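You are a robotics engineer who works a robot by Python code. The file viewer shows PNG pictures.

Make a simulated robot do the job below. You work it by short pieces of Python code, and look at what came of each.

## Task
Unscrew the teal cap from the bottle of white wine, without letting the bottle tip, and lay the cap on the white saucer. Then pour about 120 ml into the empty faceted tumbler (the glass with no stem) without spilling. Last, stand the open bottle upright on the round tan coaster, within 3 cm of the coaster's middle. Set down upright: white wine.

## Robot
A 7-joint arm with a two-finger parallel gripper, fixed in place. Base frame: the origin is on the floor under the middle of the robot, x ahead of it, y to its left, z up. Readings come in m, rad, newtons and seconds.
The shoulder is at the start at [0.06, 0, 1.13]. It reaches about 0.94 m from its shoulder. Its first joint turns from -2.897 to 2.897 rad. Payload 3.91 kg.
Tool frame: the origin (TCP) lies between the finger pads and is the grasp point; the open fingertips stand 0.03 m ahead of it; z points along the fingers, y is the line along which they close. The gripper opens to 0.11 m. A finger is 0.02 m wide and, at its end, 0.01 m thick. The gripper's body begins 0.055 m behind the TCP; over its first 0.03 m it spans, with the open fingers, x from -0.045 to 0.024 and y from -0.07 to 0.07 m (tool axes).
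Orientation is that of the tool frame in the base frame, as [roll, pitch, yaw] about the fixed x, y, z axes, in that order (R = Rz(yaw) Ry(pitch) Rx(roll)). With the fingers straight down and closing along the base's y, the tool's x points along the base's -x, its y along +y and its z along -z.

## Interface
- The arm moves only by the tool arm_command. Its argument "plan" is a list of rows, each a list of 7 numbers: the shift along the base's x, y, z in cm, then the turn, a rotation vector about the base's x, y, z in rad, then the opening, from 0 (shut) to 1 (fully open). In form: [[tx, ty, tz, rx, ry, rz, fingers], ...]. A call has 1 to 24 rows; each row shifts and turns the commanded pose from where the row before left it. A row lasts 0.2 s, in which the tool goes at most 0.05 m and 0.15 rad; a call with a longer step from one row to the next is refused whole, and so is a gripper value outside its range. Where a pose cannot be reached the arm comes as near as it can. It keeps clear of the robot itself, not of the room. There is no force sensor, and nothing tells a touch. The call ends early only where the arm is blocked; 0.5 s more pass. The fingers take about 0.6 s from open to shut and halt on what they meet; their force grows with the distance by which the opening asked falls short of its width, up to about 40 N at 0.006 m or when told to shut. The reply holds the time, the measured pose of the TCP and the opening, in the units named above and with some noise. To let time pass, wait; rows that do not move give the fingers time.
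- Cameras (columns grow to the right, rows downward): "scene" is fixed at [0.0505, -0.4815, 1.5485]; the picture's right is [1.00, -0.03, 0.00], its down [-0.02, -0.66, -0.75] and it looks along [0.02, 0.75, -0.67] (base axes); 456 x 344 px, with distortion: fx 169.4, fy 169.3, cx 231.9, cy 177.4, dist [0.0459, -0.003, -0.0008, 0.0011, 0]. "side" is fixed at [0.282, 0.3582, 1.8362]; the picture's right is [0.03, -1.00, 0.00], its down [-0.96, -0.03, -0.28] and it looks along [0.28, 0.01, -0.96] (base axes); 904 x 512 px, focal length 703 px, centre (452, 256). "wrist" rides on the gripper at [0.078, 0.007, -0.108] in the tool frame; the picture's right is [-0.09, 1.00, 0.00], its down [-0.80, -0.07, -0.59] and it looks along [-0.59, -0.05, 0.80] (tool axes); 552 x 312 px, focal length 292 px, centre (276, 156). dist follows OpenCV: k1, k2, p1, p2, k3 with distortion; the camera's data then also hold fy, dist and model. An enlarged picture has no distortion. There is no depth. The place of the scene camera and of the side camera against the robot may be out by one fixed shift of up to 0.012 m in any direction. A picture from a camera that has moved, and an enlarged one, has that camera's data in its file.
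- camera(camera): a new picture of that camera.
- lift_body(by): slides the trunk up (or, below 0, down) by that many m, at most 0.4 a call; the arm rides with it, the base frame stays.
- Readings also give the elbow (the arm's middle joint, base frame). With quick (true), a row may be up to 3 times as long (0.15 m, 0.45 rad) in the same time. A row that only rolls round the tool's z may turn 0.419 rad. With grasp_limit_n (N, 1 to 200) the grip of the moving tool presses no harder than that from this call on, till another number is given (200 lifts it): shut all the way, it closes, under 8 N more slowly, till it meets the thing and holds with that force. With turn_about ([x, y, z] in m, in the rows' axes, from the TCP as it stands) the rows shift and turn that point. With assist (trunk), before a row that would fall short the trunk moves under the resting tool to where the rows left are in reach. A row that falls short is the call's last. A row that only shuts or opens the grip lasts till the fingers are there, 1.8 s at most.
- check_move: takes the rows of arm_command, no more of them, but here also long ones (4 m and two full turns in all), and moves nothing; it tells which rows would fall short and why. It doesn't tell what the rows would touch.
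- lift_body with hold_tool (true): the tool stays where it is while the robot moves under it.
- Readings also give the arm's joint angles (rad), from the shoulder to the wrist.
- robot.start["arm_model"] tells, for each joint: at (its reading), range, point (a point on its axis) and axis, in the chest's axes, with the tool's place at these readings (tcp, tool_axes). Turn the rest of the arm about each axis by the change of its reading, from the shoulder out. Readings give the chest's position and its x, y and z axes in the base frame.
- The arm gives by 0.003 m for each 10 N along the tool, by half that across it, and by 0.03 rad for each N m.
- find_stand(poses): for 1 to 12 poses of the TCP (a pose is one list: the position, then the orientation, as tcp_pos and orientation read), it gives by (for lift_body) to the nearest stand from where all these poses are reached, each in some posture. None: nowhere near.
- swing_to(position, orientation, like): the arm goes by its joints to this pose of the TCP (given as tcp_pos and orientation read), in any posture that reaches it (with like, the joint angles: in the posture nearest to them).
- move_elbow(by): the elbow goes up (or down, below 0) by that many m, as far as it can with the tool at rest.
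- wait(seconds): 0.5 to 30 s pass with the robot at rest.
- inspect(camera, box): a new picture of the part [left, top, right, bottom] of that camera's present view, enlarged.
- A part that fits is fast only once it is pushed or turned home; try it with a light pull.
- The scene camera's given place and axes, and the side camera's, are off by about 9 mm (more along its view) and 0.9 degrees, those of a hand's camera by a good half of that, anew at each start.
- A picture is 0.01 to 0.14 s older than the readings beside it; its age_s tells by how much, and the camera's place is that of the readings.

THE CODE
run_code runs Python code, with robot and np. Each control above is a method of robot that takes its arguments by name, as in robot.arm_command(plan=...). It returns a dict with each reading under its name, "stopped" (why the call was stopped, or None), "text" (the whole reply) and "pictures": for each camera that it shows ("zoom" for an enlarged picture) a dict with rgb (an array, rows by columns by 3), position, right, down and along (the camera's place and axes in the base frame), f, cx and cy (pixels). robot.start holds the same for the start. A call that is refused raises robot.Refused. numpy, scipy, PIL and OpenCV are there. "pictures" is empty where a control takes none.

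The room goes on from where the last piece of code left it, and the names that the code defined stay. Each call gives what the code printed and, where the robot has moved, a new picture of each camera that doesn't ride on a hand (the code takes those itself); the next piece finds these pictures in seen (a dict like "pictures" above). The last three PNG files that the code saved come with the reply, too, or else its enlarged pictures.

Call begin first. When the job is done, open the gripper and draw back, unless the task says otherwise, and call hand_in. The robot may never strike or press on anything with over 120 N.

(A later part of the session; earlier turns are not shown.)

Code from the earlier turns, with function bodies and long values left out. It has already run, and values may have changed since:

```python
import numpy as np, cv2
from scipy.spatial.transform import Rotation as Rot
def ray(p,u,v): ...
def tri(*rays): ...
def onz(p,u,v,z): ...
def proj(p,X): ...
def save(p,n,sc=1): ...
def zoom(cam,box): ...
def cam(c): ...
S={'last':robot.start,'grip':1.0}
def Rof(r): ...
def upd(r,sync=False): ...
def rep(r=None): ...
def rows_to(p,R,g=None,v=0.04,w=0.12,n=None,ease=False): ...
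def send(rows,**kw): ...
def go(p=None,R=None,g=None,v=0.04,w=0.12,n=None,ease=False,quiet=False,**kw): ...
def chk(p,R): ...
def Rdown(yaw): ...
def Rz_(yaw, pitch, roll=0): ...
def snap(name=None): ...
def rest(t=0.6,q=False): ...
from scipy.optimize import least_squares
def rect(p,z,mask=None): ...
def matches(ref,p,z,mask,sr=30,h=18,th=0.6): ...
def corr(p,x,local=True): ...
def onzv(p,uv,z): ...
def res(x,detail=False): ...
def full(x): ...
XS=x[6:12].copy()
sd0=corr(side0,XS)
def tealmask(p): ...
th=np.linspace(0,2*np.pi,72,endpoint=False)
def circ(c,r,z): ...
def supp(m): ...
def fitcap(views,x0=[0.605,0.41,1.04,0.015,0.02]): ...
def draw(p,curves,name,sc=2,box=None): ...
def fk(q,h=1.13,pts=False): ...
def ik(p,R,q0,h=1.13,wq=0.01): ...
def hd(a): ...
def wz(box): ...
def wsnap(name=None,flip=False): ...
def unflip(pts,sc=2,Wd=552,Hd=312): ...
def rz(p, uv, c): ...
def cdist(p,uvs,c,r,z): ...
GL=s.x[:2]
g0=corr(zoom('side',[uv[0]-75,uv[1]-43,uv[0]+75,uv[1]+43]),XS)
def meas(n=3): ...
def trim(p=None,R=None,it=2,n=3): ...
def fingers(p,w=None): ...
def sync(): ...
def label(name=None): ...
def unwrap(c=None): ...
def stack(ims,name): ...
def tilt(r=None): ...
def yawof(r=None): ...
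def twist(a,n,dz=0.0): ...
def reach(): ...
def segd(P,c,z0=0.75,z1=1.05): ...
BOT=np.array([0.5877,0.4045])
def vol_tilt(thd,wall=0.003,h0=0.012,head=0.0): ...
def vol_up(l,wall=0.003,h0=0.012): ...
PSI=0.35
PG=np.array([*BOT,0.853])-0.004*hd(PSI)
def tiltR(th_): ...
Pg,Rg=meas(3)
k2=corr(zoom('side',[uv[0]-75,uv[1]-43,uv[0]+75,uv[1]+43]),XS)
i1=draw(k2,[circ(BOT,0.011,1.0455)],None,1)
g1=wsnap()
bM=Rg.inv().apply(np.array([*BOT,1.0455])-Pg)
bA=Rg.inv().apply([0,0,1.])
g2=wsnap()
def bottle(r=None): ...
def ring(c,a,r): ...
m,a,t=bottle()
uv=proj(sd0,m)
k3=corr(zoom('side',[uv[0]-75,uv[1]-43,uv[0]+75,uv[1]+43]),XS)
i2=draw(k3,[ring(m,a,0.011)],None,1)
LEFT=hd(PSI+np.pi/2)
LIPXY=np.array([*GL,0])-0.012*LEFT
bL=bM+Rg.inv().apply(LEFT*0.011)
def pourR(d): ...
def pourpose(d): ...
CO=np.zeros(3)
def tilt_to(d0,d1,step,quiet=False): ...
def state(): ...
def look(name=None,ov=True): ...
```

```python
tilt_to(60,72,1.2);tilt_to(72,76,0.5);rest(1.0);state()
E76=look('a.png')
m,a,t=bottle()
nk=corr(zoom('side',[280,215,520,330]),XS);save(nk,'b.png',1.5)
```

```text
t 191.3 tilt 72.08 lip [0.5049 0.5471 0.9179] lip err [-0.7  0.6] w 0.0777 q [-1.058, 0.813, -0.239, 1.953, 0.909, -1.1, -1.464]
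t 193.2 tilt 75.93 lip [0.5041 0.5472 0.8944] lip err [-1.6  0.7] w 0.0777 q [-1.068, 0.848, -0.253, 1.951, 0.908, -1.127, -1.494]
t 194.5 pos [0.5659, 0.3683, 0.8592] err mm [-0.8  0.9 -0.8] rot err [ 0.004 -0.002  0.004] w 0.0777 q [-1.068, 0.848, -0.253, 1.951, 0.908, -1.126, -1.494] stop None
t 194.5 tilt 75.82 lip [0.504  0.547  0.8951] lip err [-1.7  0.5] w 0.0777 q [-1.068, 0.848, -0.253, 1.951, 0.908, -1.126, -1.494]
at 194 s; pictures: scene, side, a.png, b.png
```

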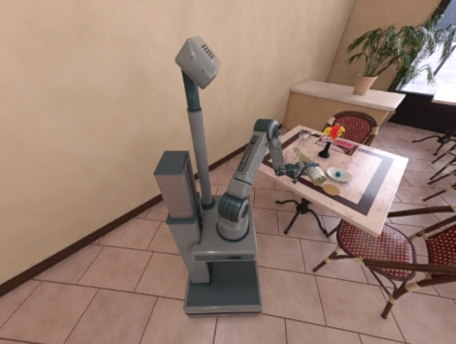

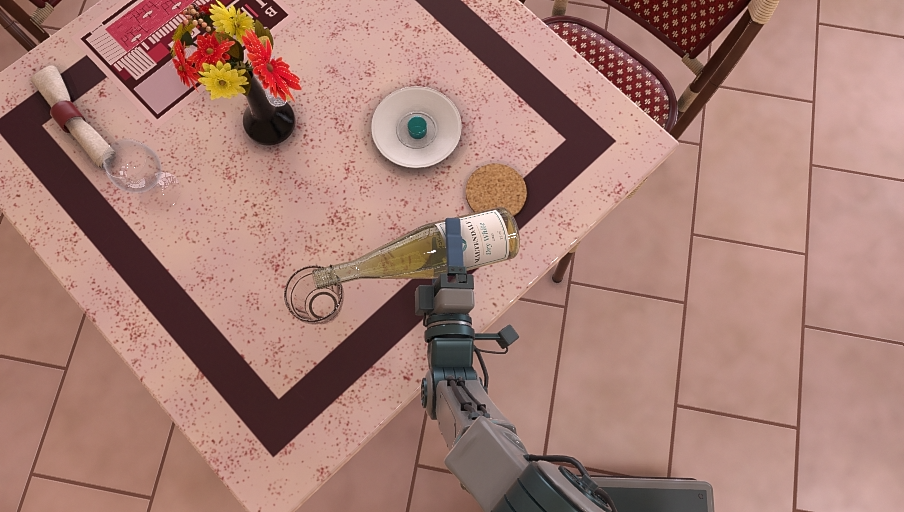

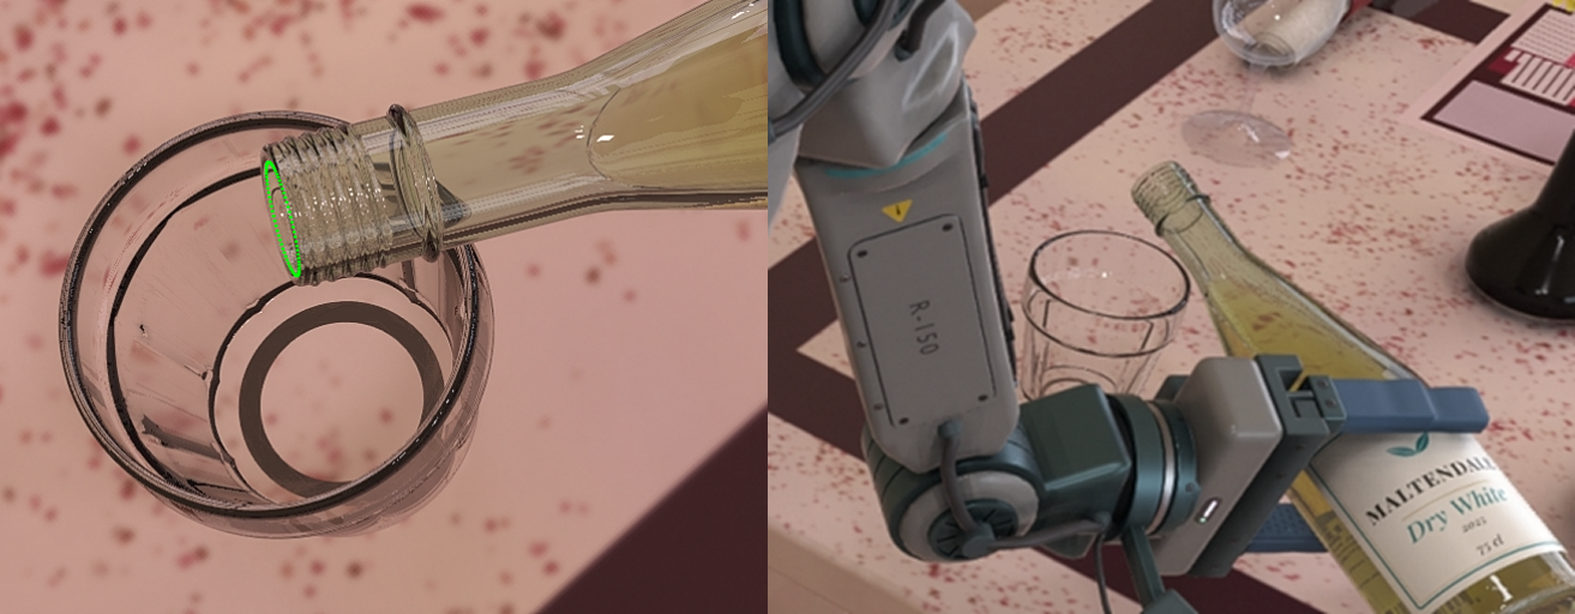

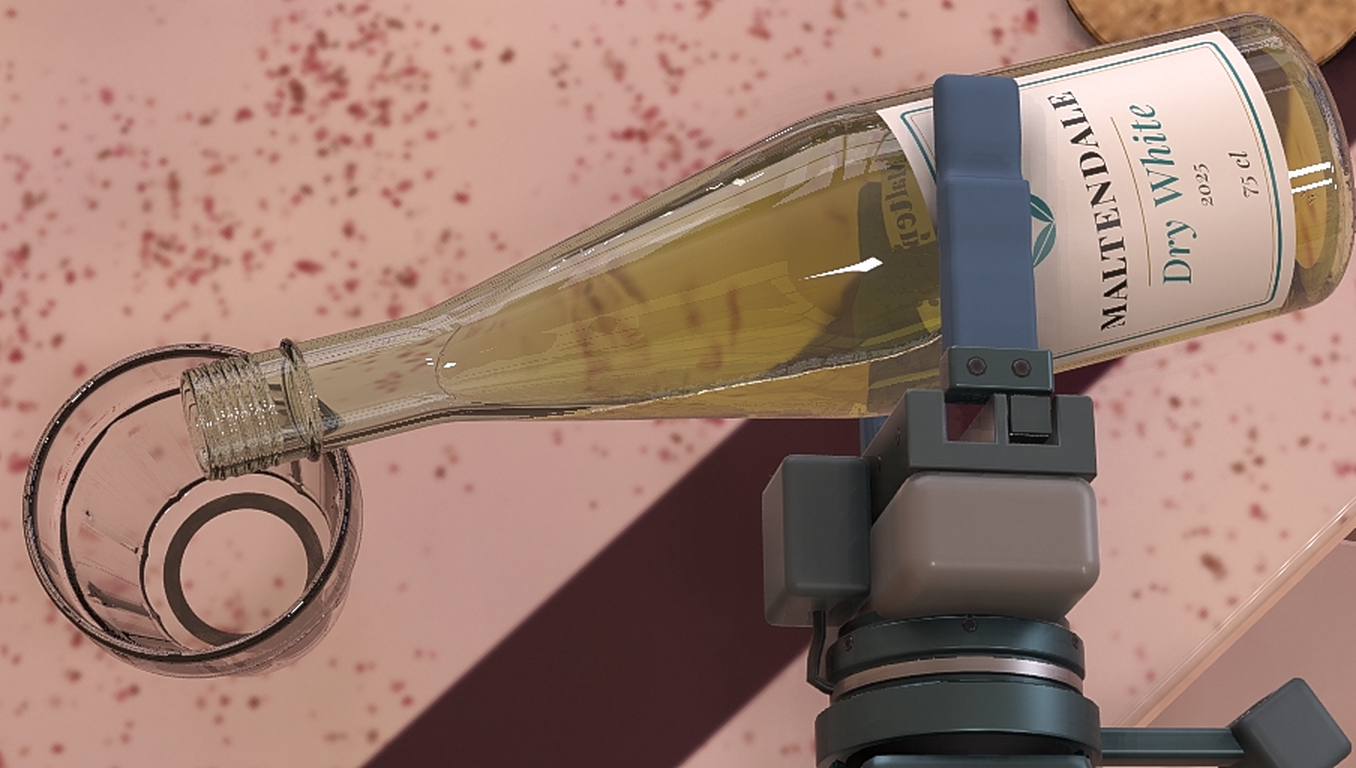

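```python
tilt_to(76,79.5,0.35);rest(1.0,True);state()
E79=look('a.png',False)
tilt_to(79.5,81,0.25);rest(1.0,True);state()
E81=look('b.png',False)
```

```text
t 196.8 tilt 79.65 lip [0.5053 0.5468 0.877 ] lip err [-0.3  0.4] w 0.0777 q [-1.079, 0.874, -0.271, 1.944, 0.906, -1.147, -1.532]
t 198.1 tilt 79.65 lip [0.5057 0.5476 0.8773] lip err [0.1 1.2] w 0.0777 q [-1.079, 0.876, -0.269, 1.943, 0.908, -1.145, -1.532]
t 199.5 tilt 81.10 lip [0.5062 0.5472 0.8681] lip err [0.5 0.8] w 0.0777 q [-1.082, 0.888, -0.276, 1.941, 0.906, -1.155, -1.543]
t 200.8 tilt 80.99 lip [0.5061 0.5471 0.8686] lip err [0.5 0.6] w 0.0777 q [-1.082, 0.888, -0.276, 1.941, 0.906, -1.155, -1.543]
at 201 s; pictures: scene, side, a.png, b.png
```

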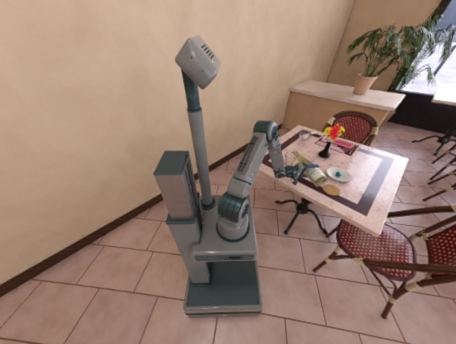

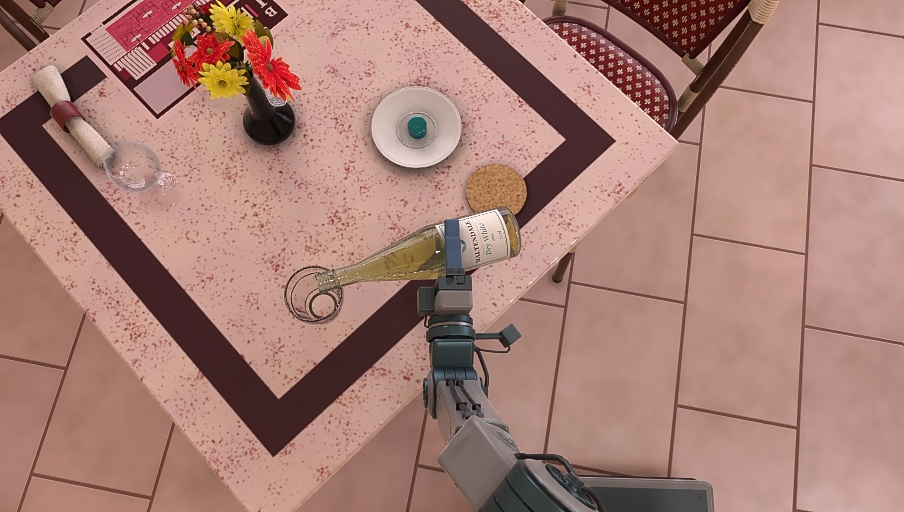

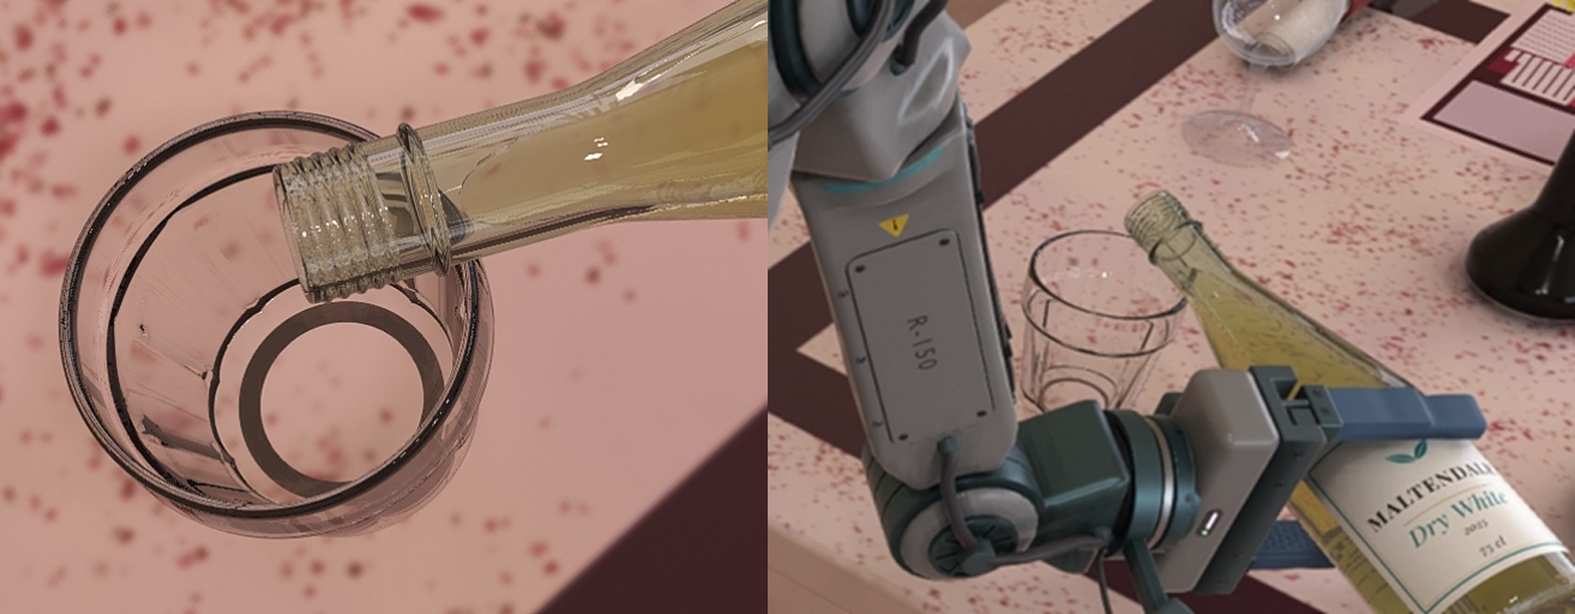

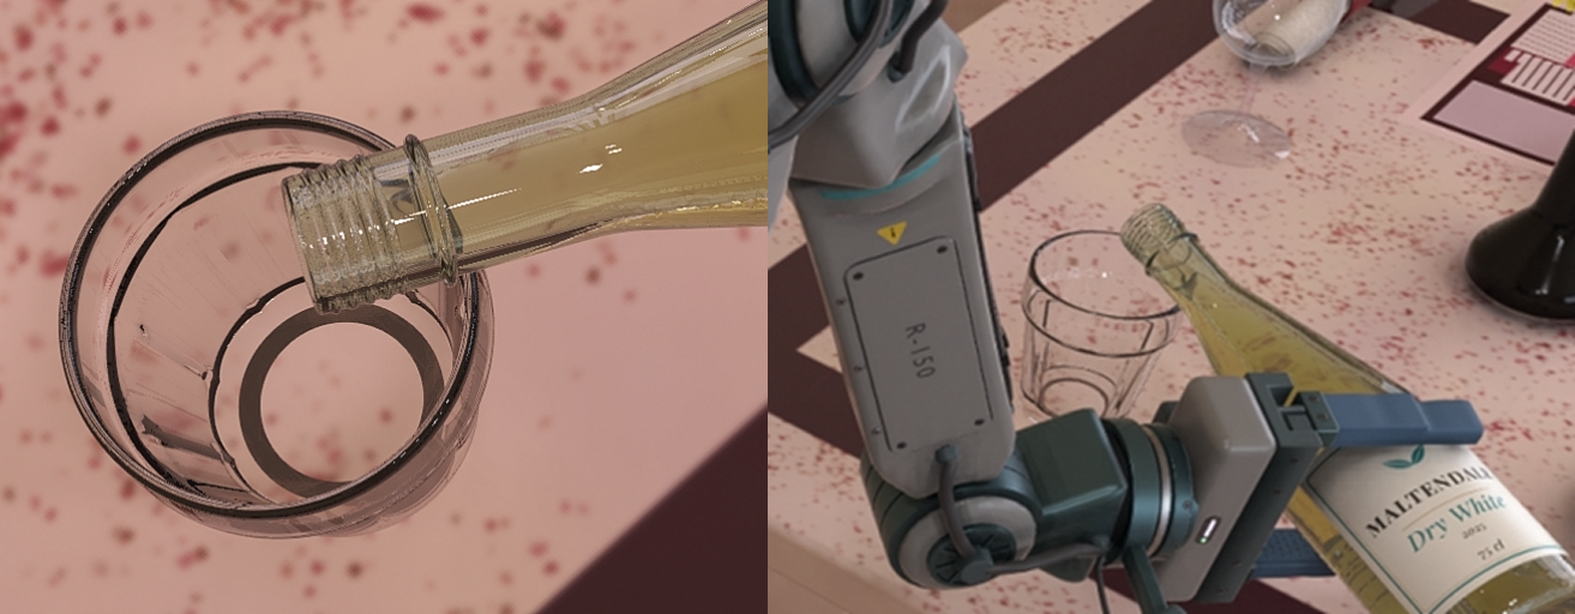

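```python
LIPXY=np.array([*GL,0])-0.008*LEFT
tilt_to(81,82.5,0.25)
Ea=look('a.png',False)
rest(2.0,True);state()
Eb=look('b.png',False)
```

```text
t 202.3 tilt 82.47 lip [0.5041 0.5501 0.8674] lip err [-0.1 -0.1] w 0.0777 q [-1.093, 0.888, -0.279, 1.936, 0.918, -1.157, -1.574]
t 206.3 tilt 82.47 lip [0.5041 0.5501 0.8673] lip err [-0.1 -0.1] w 0.0777 q [-1.093, 0.888, -0.279, 1.936, 0.918, -1.157, -1.574]
at 208 s; pictures: scene, side, a.png, b.png
```

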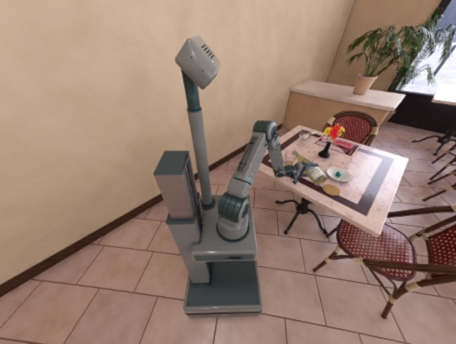

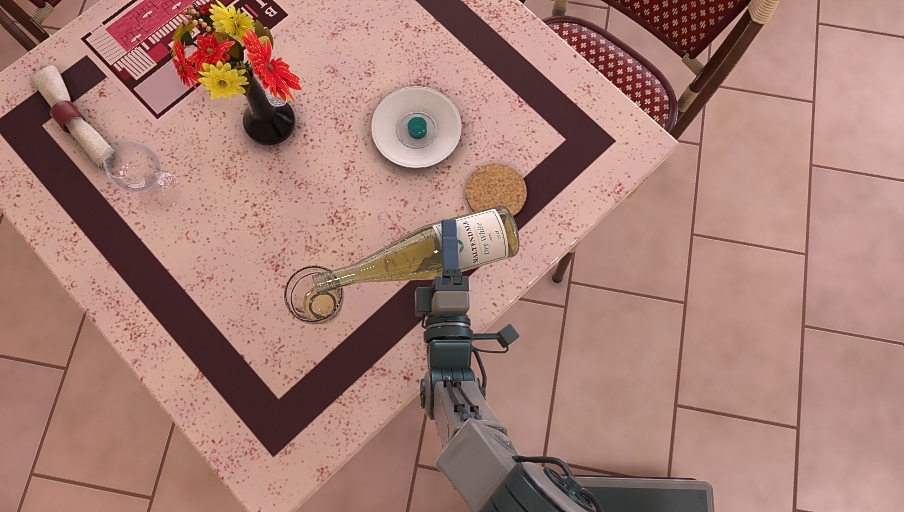

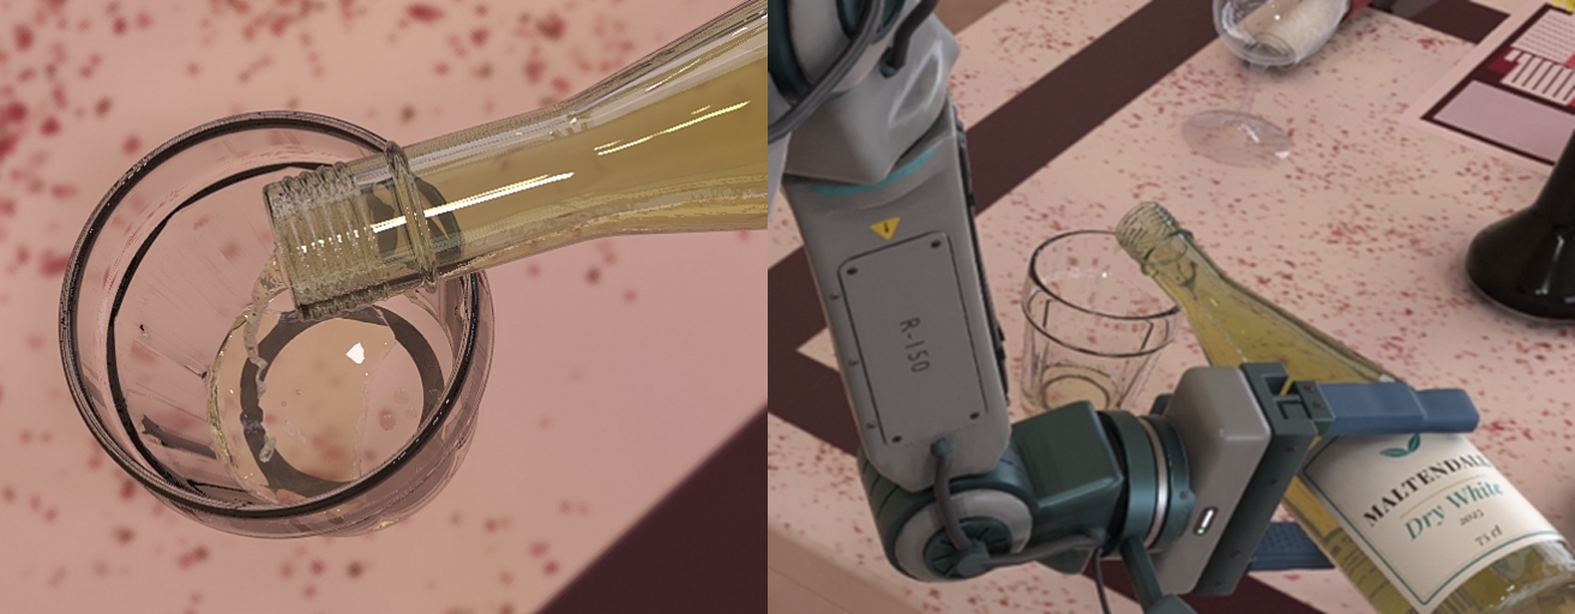

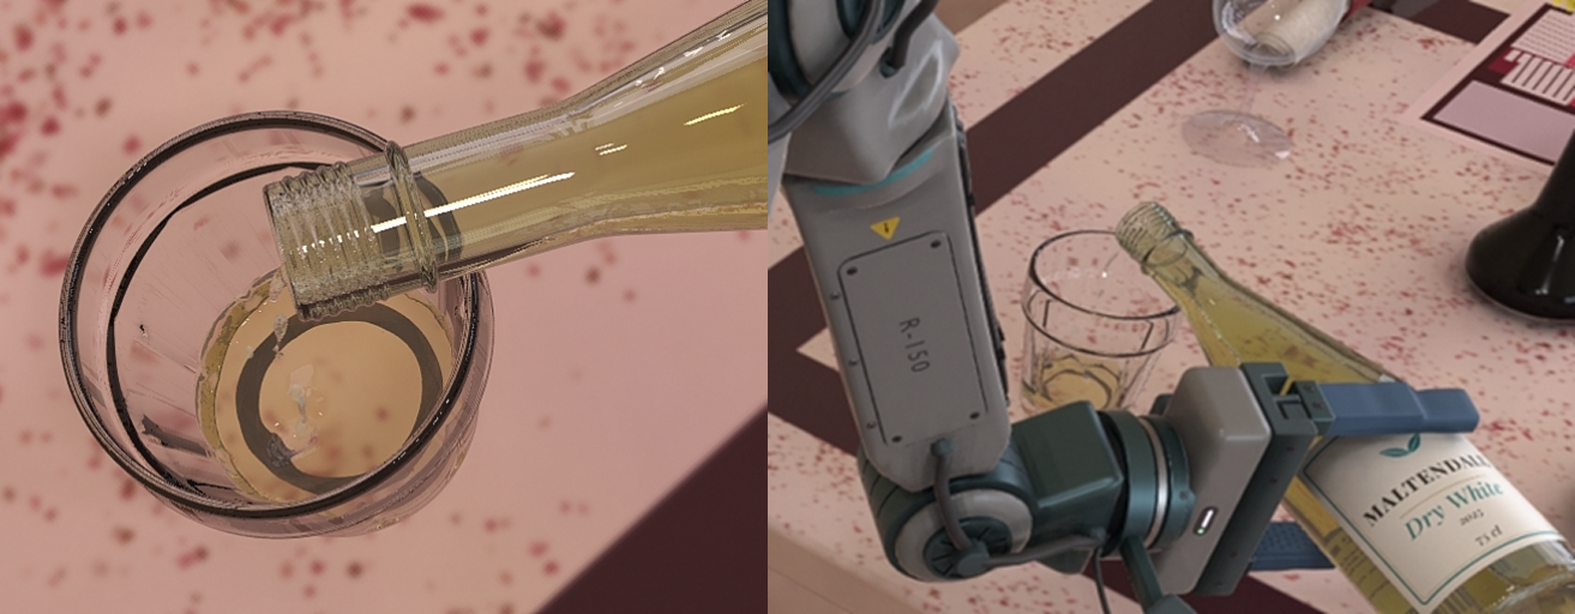

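```python
LIPXY=np.array([*GL,0])-0.012*LEFT
tilt_to(82.5,83.4,0.2)
rest(5.0,True);state()
Ec=look('a.png',False)
th2=np.linspace(0,2*np.pi,3000)
def fitc(p,pts,x0=[0.03,0.77]):
    s=least_squares(lambda x:cdist(p,pts,GL,x[0],x[1]),x0,x_scale=0.001,diff_step=2e-4);return s.x,s.fun.round(1)
print('inner bottom',fitc(g0,np.array([(565,450),(610,335),(720,287),(810,320),(585,515),(660,298),(572,395)])/1.5))
print('band',fitc(g0,np.array([(440,380),(455,300),(515,210),(660,150),(800,192),(470,490)])/1.5,[0.038,0.815]))
print('rim inner',fitc(g0,np.array([(396,370),(470,170),(650,105),(800,155),(440,490)])/1.5,[0.038,0.838]))
save(Ec[0],'b.png',1.5)
```

```text
t 213.4 tilt 83.30 lip [0.5048 0.5473 0.8658] lip err [-0.8  0.9] w 0.0777 q [-1.093, 0.887, -0.286, 1.943, 0.913, -1.157, -1.583]
t 218.7 tilt 83.30 lip [0.5046 0.5472 0.8656] lip err [-1.1  0.7] w 0.0777 q [-1.093, 0.887, -0.286, 1.943, 0.913, -1.157, -1.583]
inner bottom (array([0.026 , 0.7673]), array([2.9, 0.2, 2.6, 6.4, 4. , 0.1, 2.1]))
band (array([0.0369, 0.8189]), array([1.2, 0.5, 0.8, 1.5, 4.2, 3.1]))
rim inner (array([0.0395, 0.8399]), array([1.5, 3.2, 4.1, 4.1, 3.4]))
at 220 s; pictures: scene, side, a.png, b.png
```

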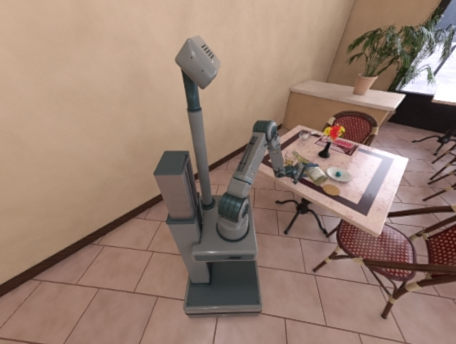

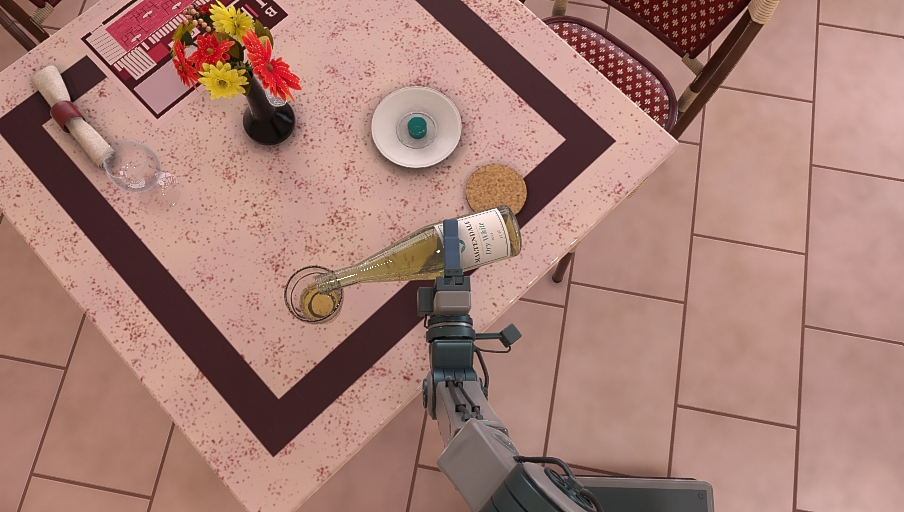

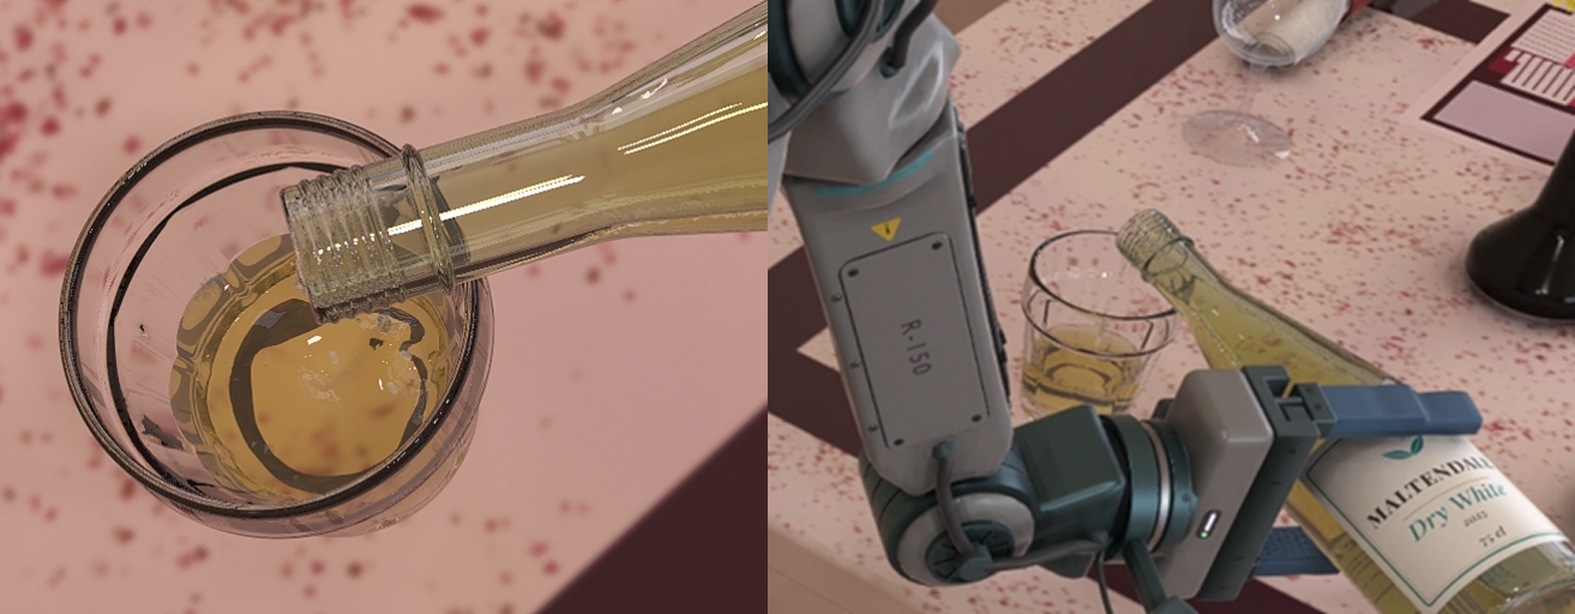

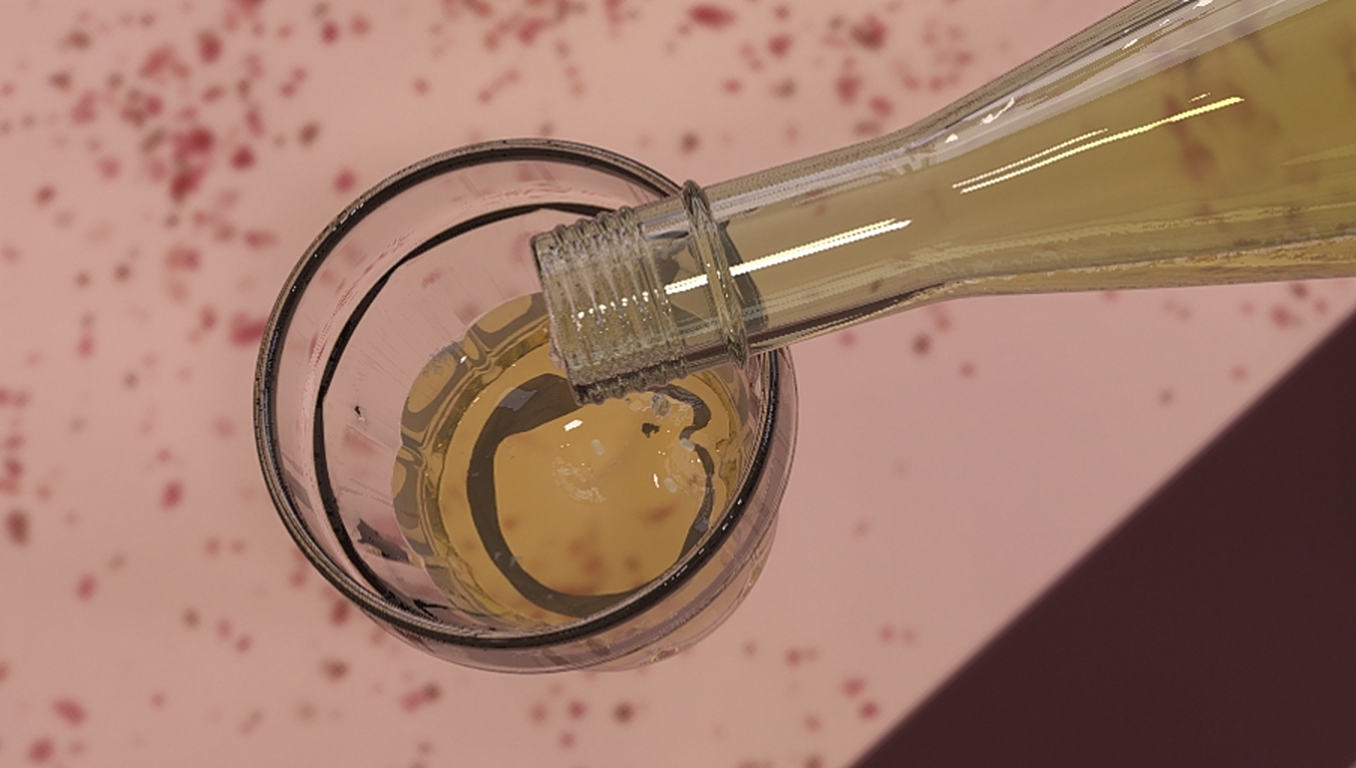

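```python
LIPXY=np.array([*GL,0])-0.002*LEFT
tilt_to(83.4,84.3,0.25)
Ed=look('a.png',False)
rest(1.0,True);state()
Ee=look('b.png',False)
save(Ee[0],'c.png',1.5)
```

```text
t 225.3 tilt 84.11 lip [0.5016 0.5551 0.8634] lip err [-0.6 -0.8] w 0.0777 q [-1.107, 0.892, -0.283, 1.925, 0.935, -1.159, -1.611]
t 228.5 tilt 84.00 lip [0.5029 0.5553 0.8646] lip err [ 0.7 -0.5] w 0.0777 q [-1.107, 0.89, -0.283, 1.923, 0.937, -1.157, -1.613]
at 230 s; pictures: scene, side, a.png, b.png, c.png
```

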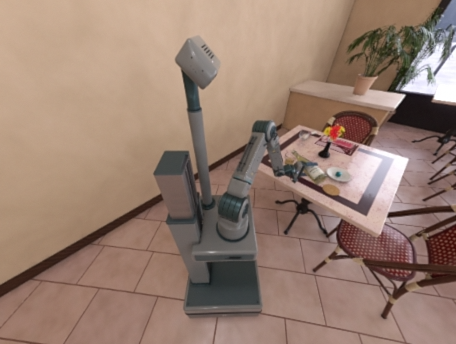

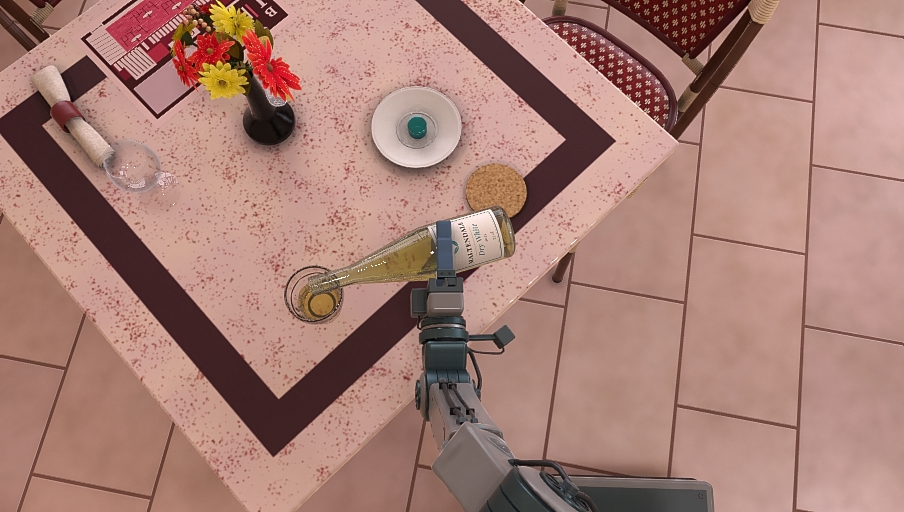

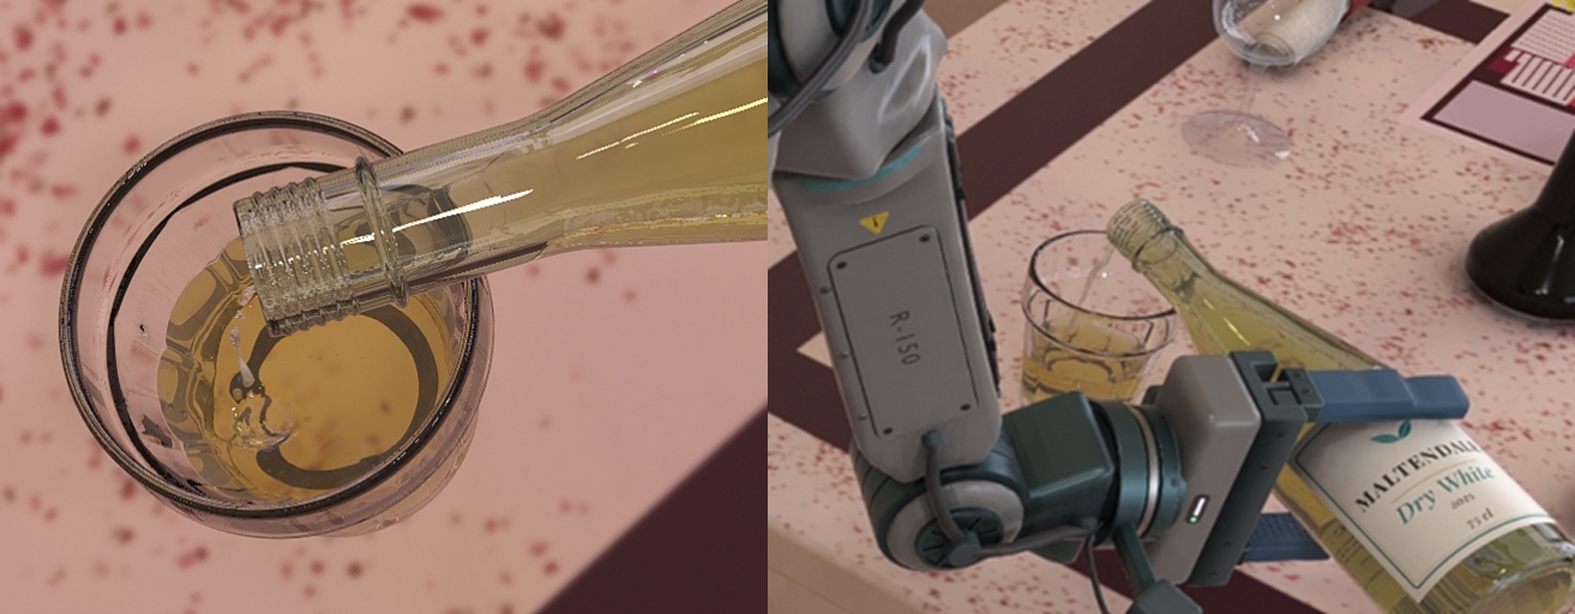

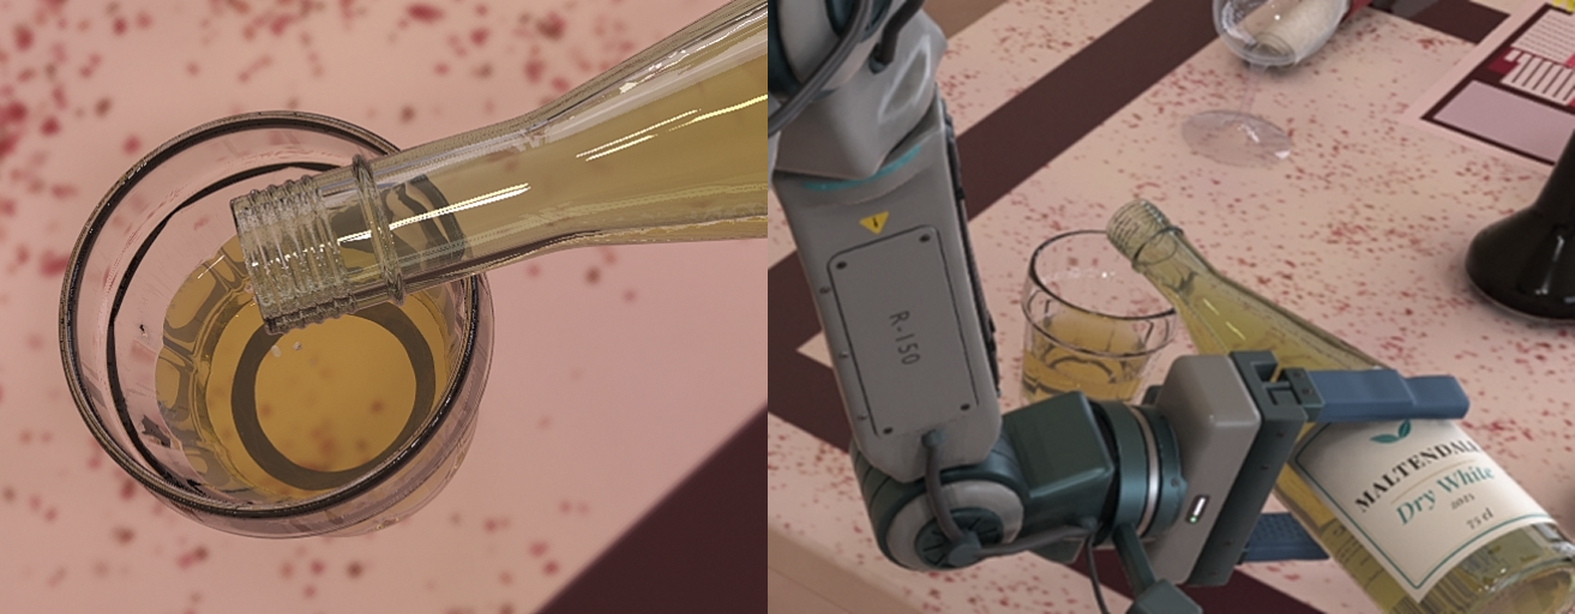

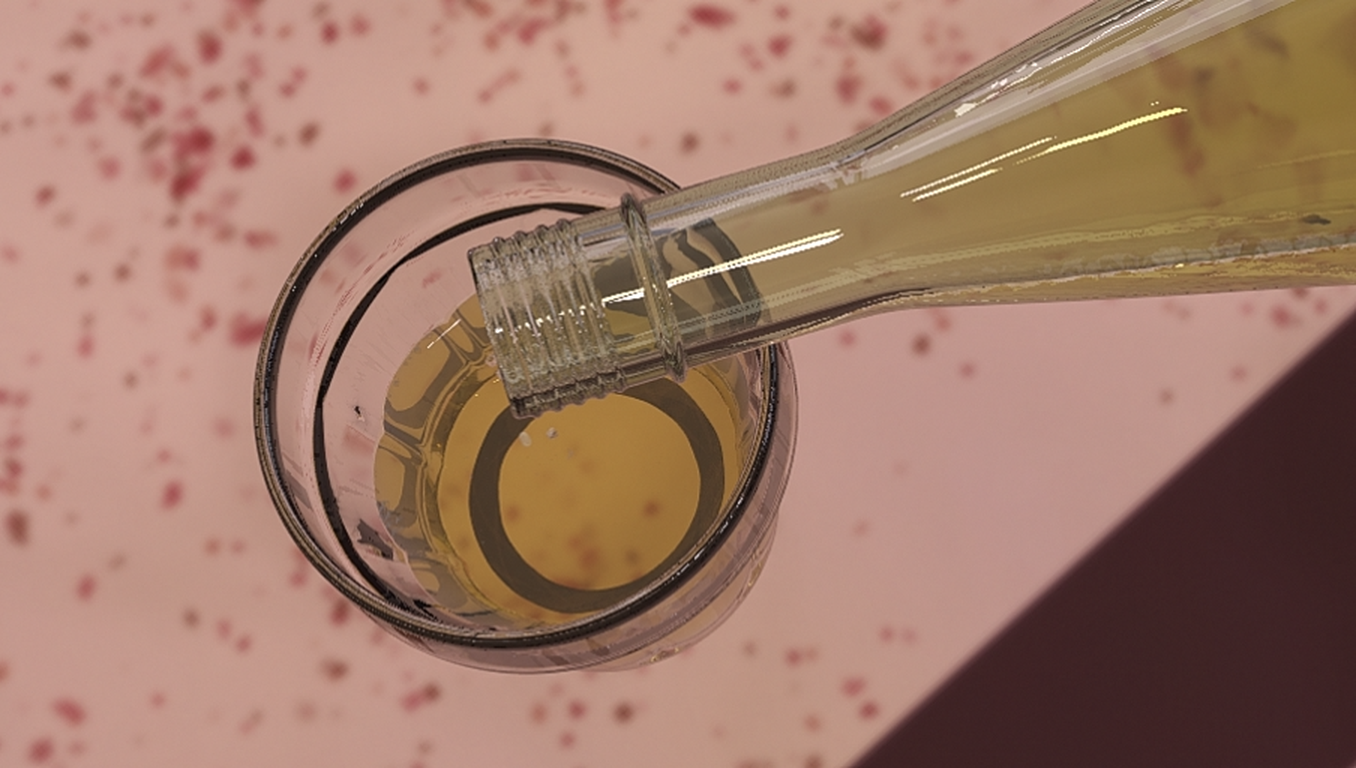

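```python
ZB=0.762
def rin(z): return 0.0272+0.16*(z-ZB)
def gvol(z):
    r0,r1=rin(ZB),rin(z);return np.pi*(z-ZB)*(r0*r0+r0*r1+r1*r1)/3*1e6
def lev(p,pts):
    zs=np.linspace(0.755,0.835,400);o=[]
    for u in pts:
        o_,d=ray(p,*u);P=o_+np.outer((zs-o_[2])/d[2],d)
        e=np.linalg.norm(P[:,:2]-GL,axis=1)-rin(zs);k=np.nonzero(np.diff(np.sign(e)))[0]
        o.append(zs[k[0]] if len(k) else np.nan)
    return np.array(o)
print('empty bottom edge',lev(g0,np.array([(562,450),(608,333),(720,284),(570,395),(660,296)])/1.5))
print('band',lev(g0,np.array([(444,380),(460,300),(518,214),(660,155)])/1.5))
a=lev(Ec[0],np.array([(392,490),(402,420),(430,360),(480,318),(525,296)])/1.5);print(a,gvol(a.mean()))
a=lev(Ee[0],np.array([(374,480),(385,400),(410,355),(460,305),(385,530)])/1.5);print(a,gvol(a.mean()))
print([(z,round(gvol(z))) for z in np.arange(0.795,0.81,0.002)])
print(vol_tilt(83.3),vol_tilt(84.1),vol_tilt(84.8))
```

```text
empty bottom edge [0.765  0.7638 0.7618 0.7644 0.7634]
band [0.8194 0.8186 0.8186 0.8172]
[0.7893 0.7879 0.7887 0.7871 0.7867] 69.90482153330356
[0.7973 0.7967 0.7959 0.7951 0.7981] 97.97922761133222
[(np.float64(0.795), 93), (np.float64(0.797), 99), (np.float64(0.799), 106), (np.float64(0.801), 113), (np.float64(0.803), 120), (np.float64(0.805), 127), (np.float64(0.807), 135), (np.float64(0.809), 142)]
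(np.float64(506.1277126729625), np.float64(0.09134304218924319)) (np.float64(471.82995257199934), np.float64(0.09109644892239087)) (np.float64(441.0521868499035), np.float64(0.0909264470030137))
at 230 s; pictures: none, as the robot has not moved
```

```python
tilt_to(84.3,84.8,0.17)
rest(2.5,True);state()
Ef=look('b.png',False)
save(Ef[0],'c.png',1.5)
```

```text
t 235.1 tilt 84.65 lip [0.502  0.5557 0.8637] lip err [-0.2 -0.2] w 0.0777 q [-1.11, 0.887, -0.286, 1.929, 0.937, -1.161, -1.62]
t 237.9 tilt 84.65 lip [0.5022 0.5558 0.8636] lip err [-0.  -0.1] w 0.0777 q [-1.108, 0.888, -0.286, 1.927, 0.937, -1.159, -1.62]
at 239 s; pictures: scene, side, b.png, c.png
```

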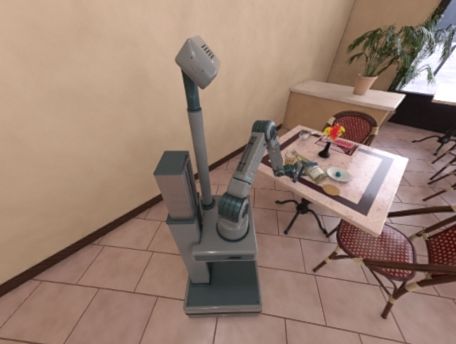

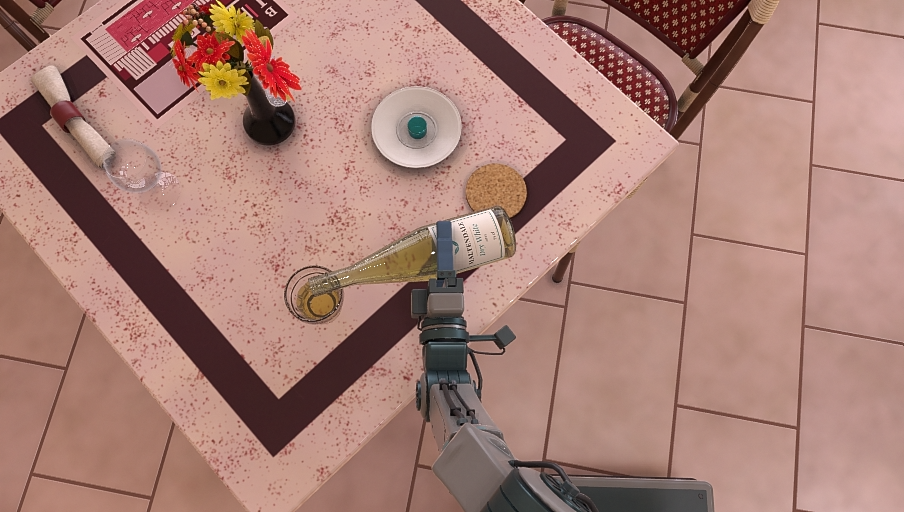

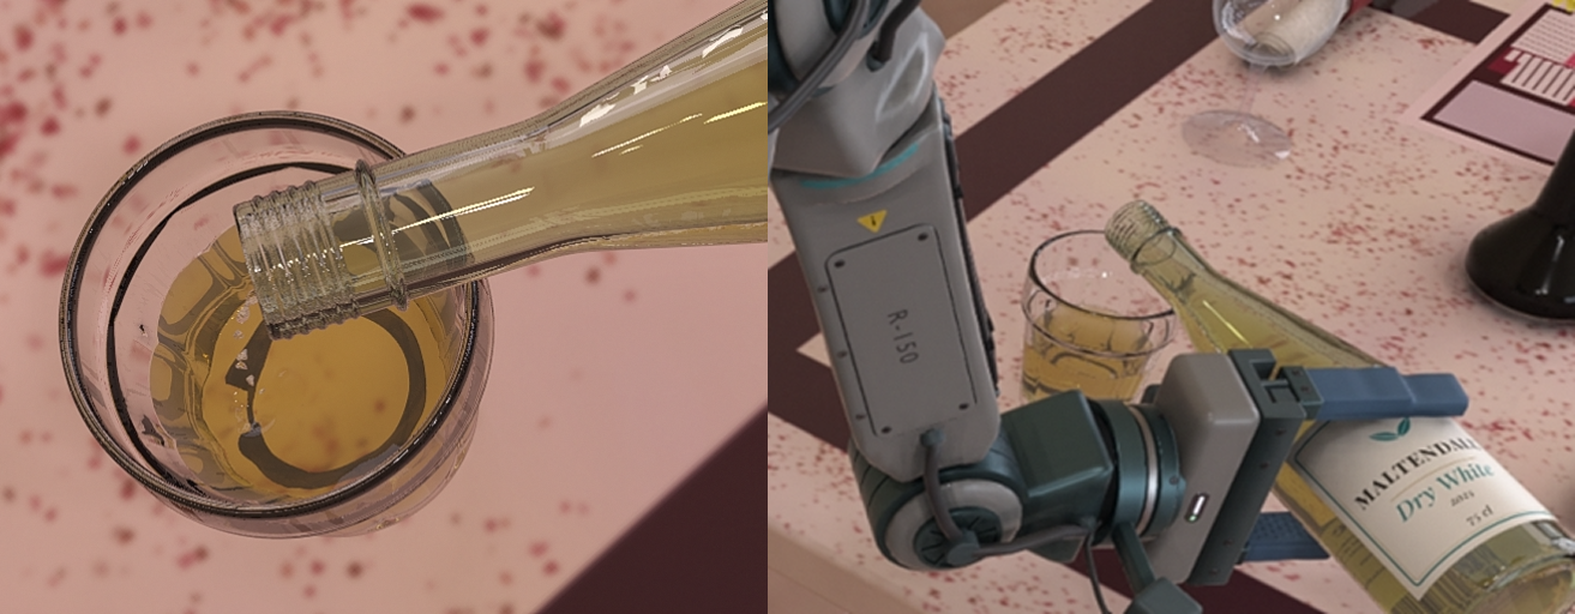

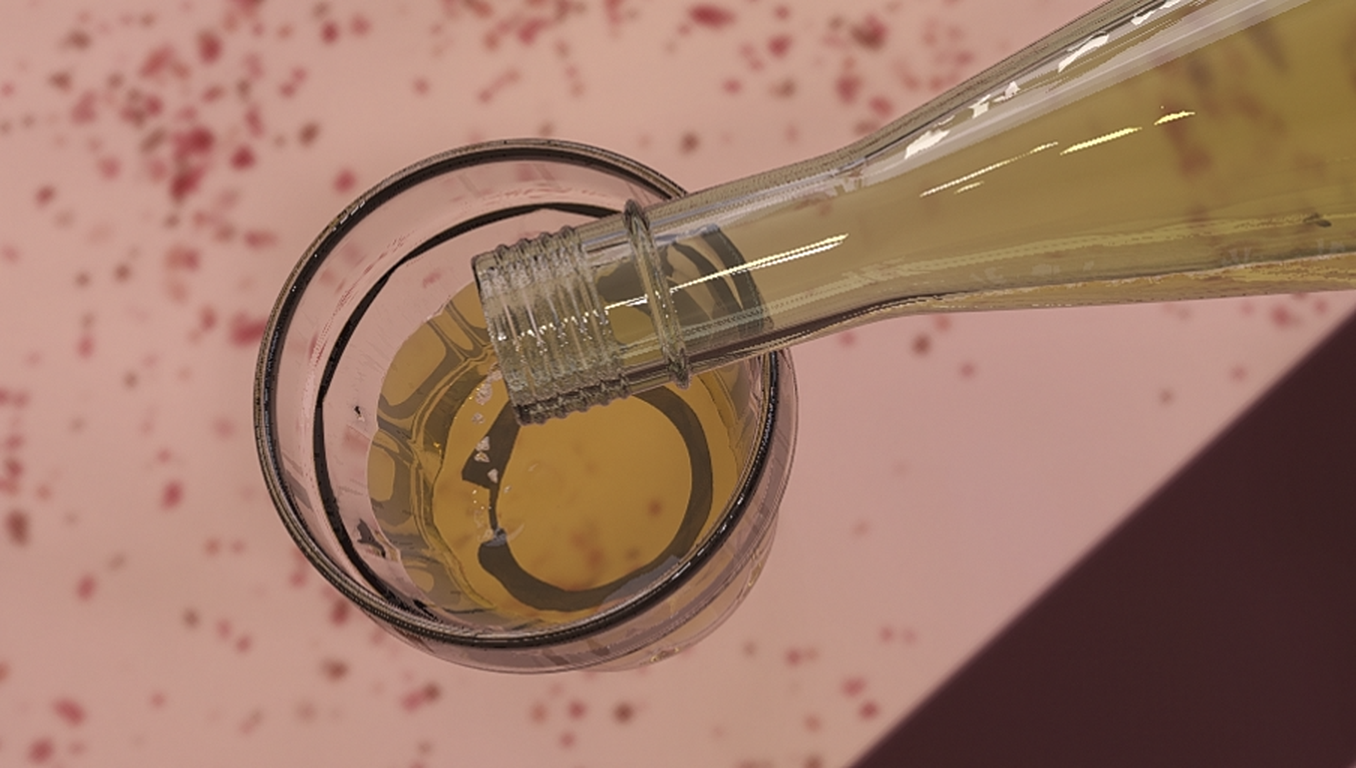

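```python
tilt_to(84.8,78,0.7)
rest(1.5,True);state()
Eg=look('a.png',False)
tilt_to(78,60,1.5);rest(1.0,True)
tilt_to(60,0,2.5);rest(2.0,True);state()
Eh=look('b.png',False)
save(Eh[0],'c.png',1.5)
```

```text
t 246.1 tilt 78.27 lip [0.5015 0.5567 0.8842] lip err [-0.8  0.9] w 0.0777 q [-1.089, 0.871, -0.258, 1.93, 0.934, -1.14, -1.536]
t 248.0 tilt 77.97 lip [0.502  0.5571 0.8852] lip err [-0.2  1.2] w 0.0777 q [-1.089, 0.869, -0.257, 1.929, 0.935, -1.136, -1.538]
t 250.7 tilt 60.17 lip [0.5038 0.5564 0.9817] lip err [1.6 0.5] w 0.0777 q [-1.049, 0.738, -0.185, 1.93, 0.962, -1.026, -1.386]
t 256.9 tilt 0.31 lip [0.5565 0.4064 1.0966] lip err [  54.3 -149.4] w 0.0777 q [-0.742, 0.606, 0.08, 2.023, 0.627, -0.852, -0.356]
t 258.9 tilt 0.07 lip [0.5567 0.4049 1.097 ] lip err [  54.5 -150.9] w 0.0777 q [-0.74, 0.604, 0.082, 2.025, 0.623, -0.853, -0.347]
at 259 s; pictures: scene, side, a.png, b.png, c.png
```

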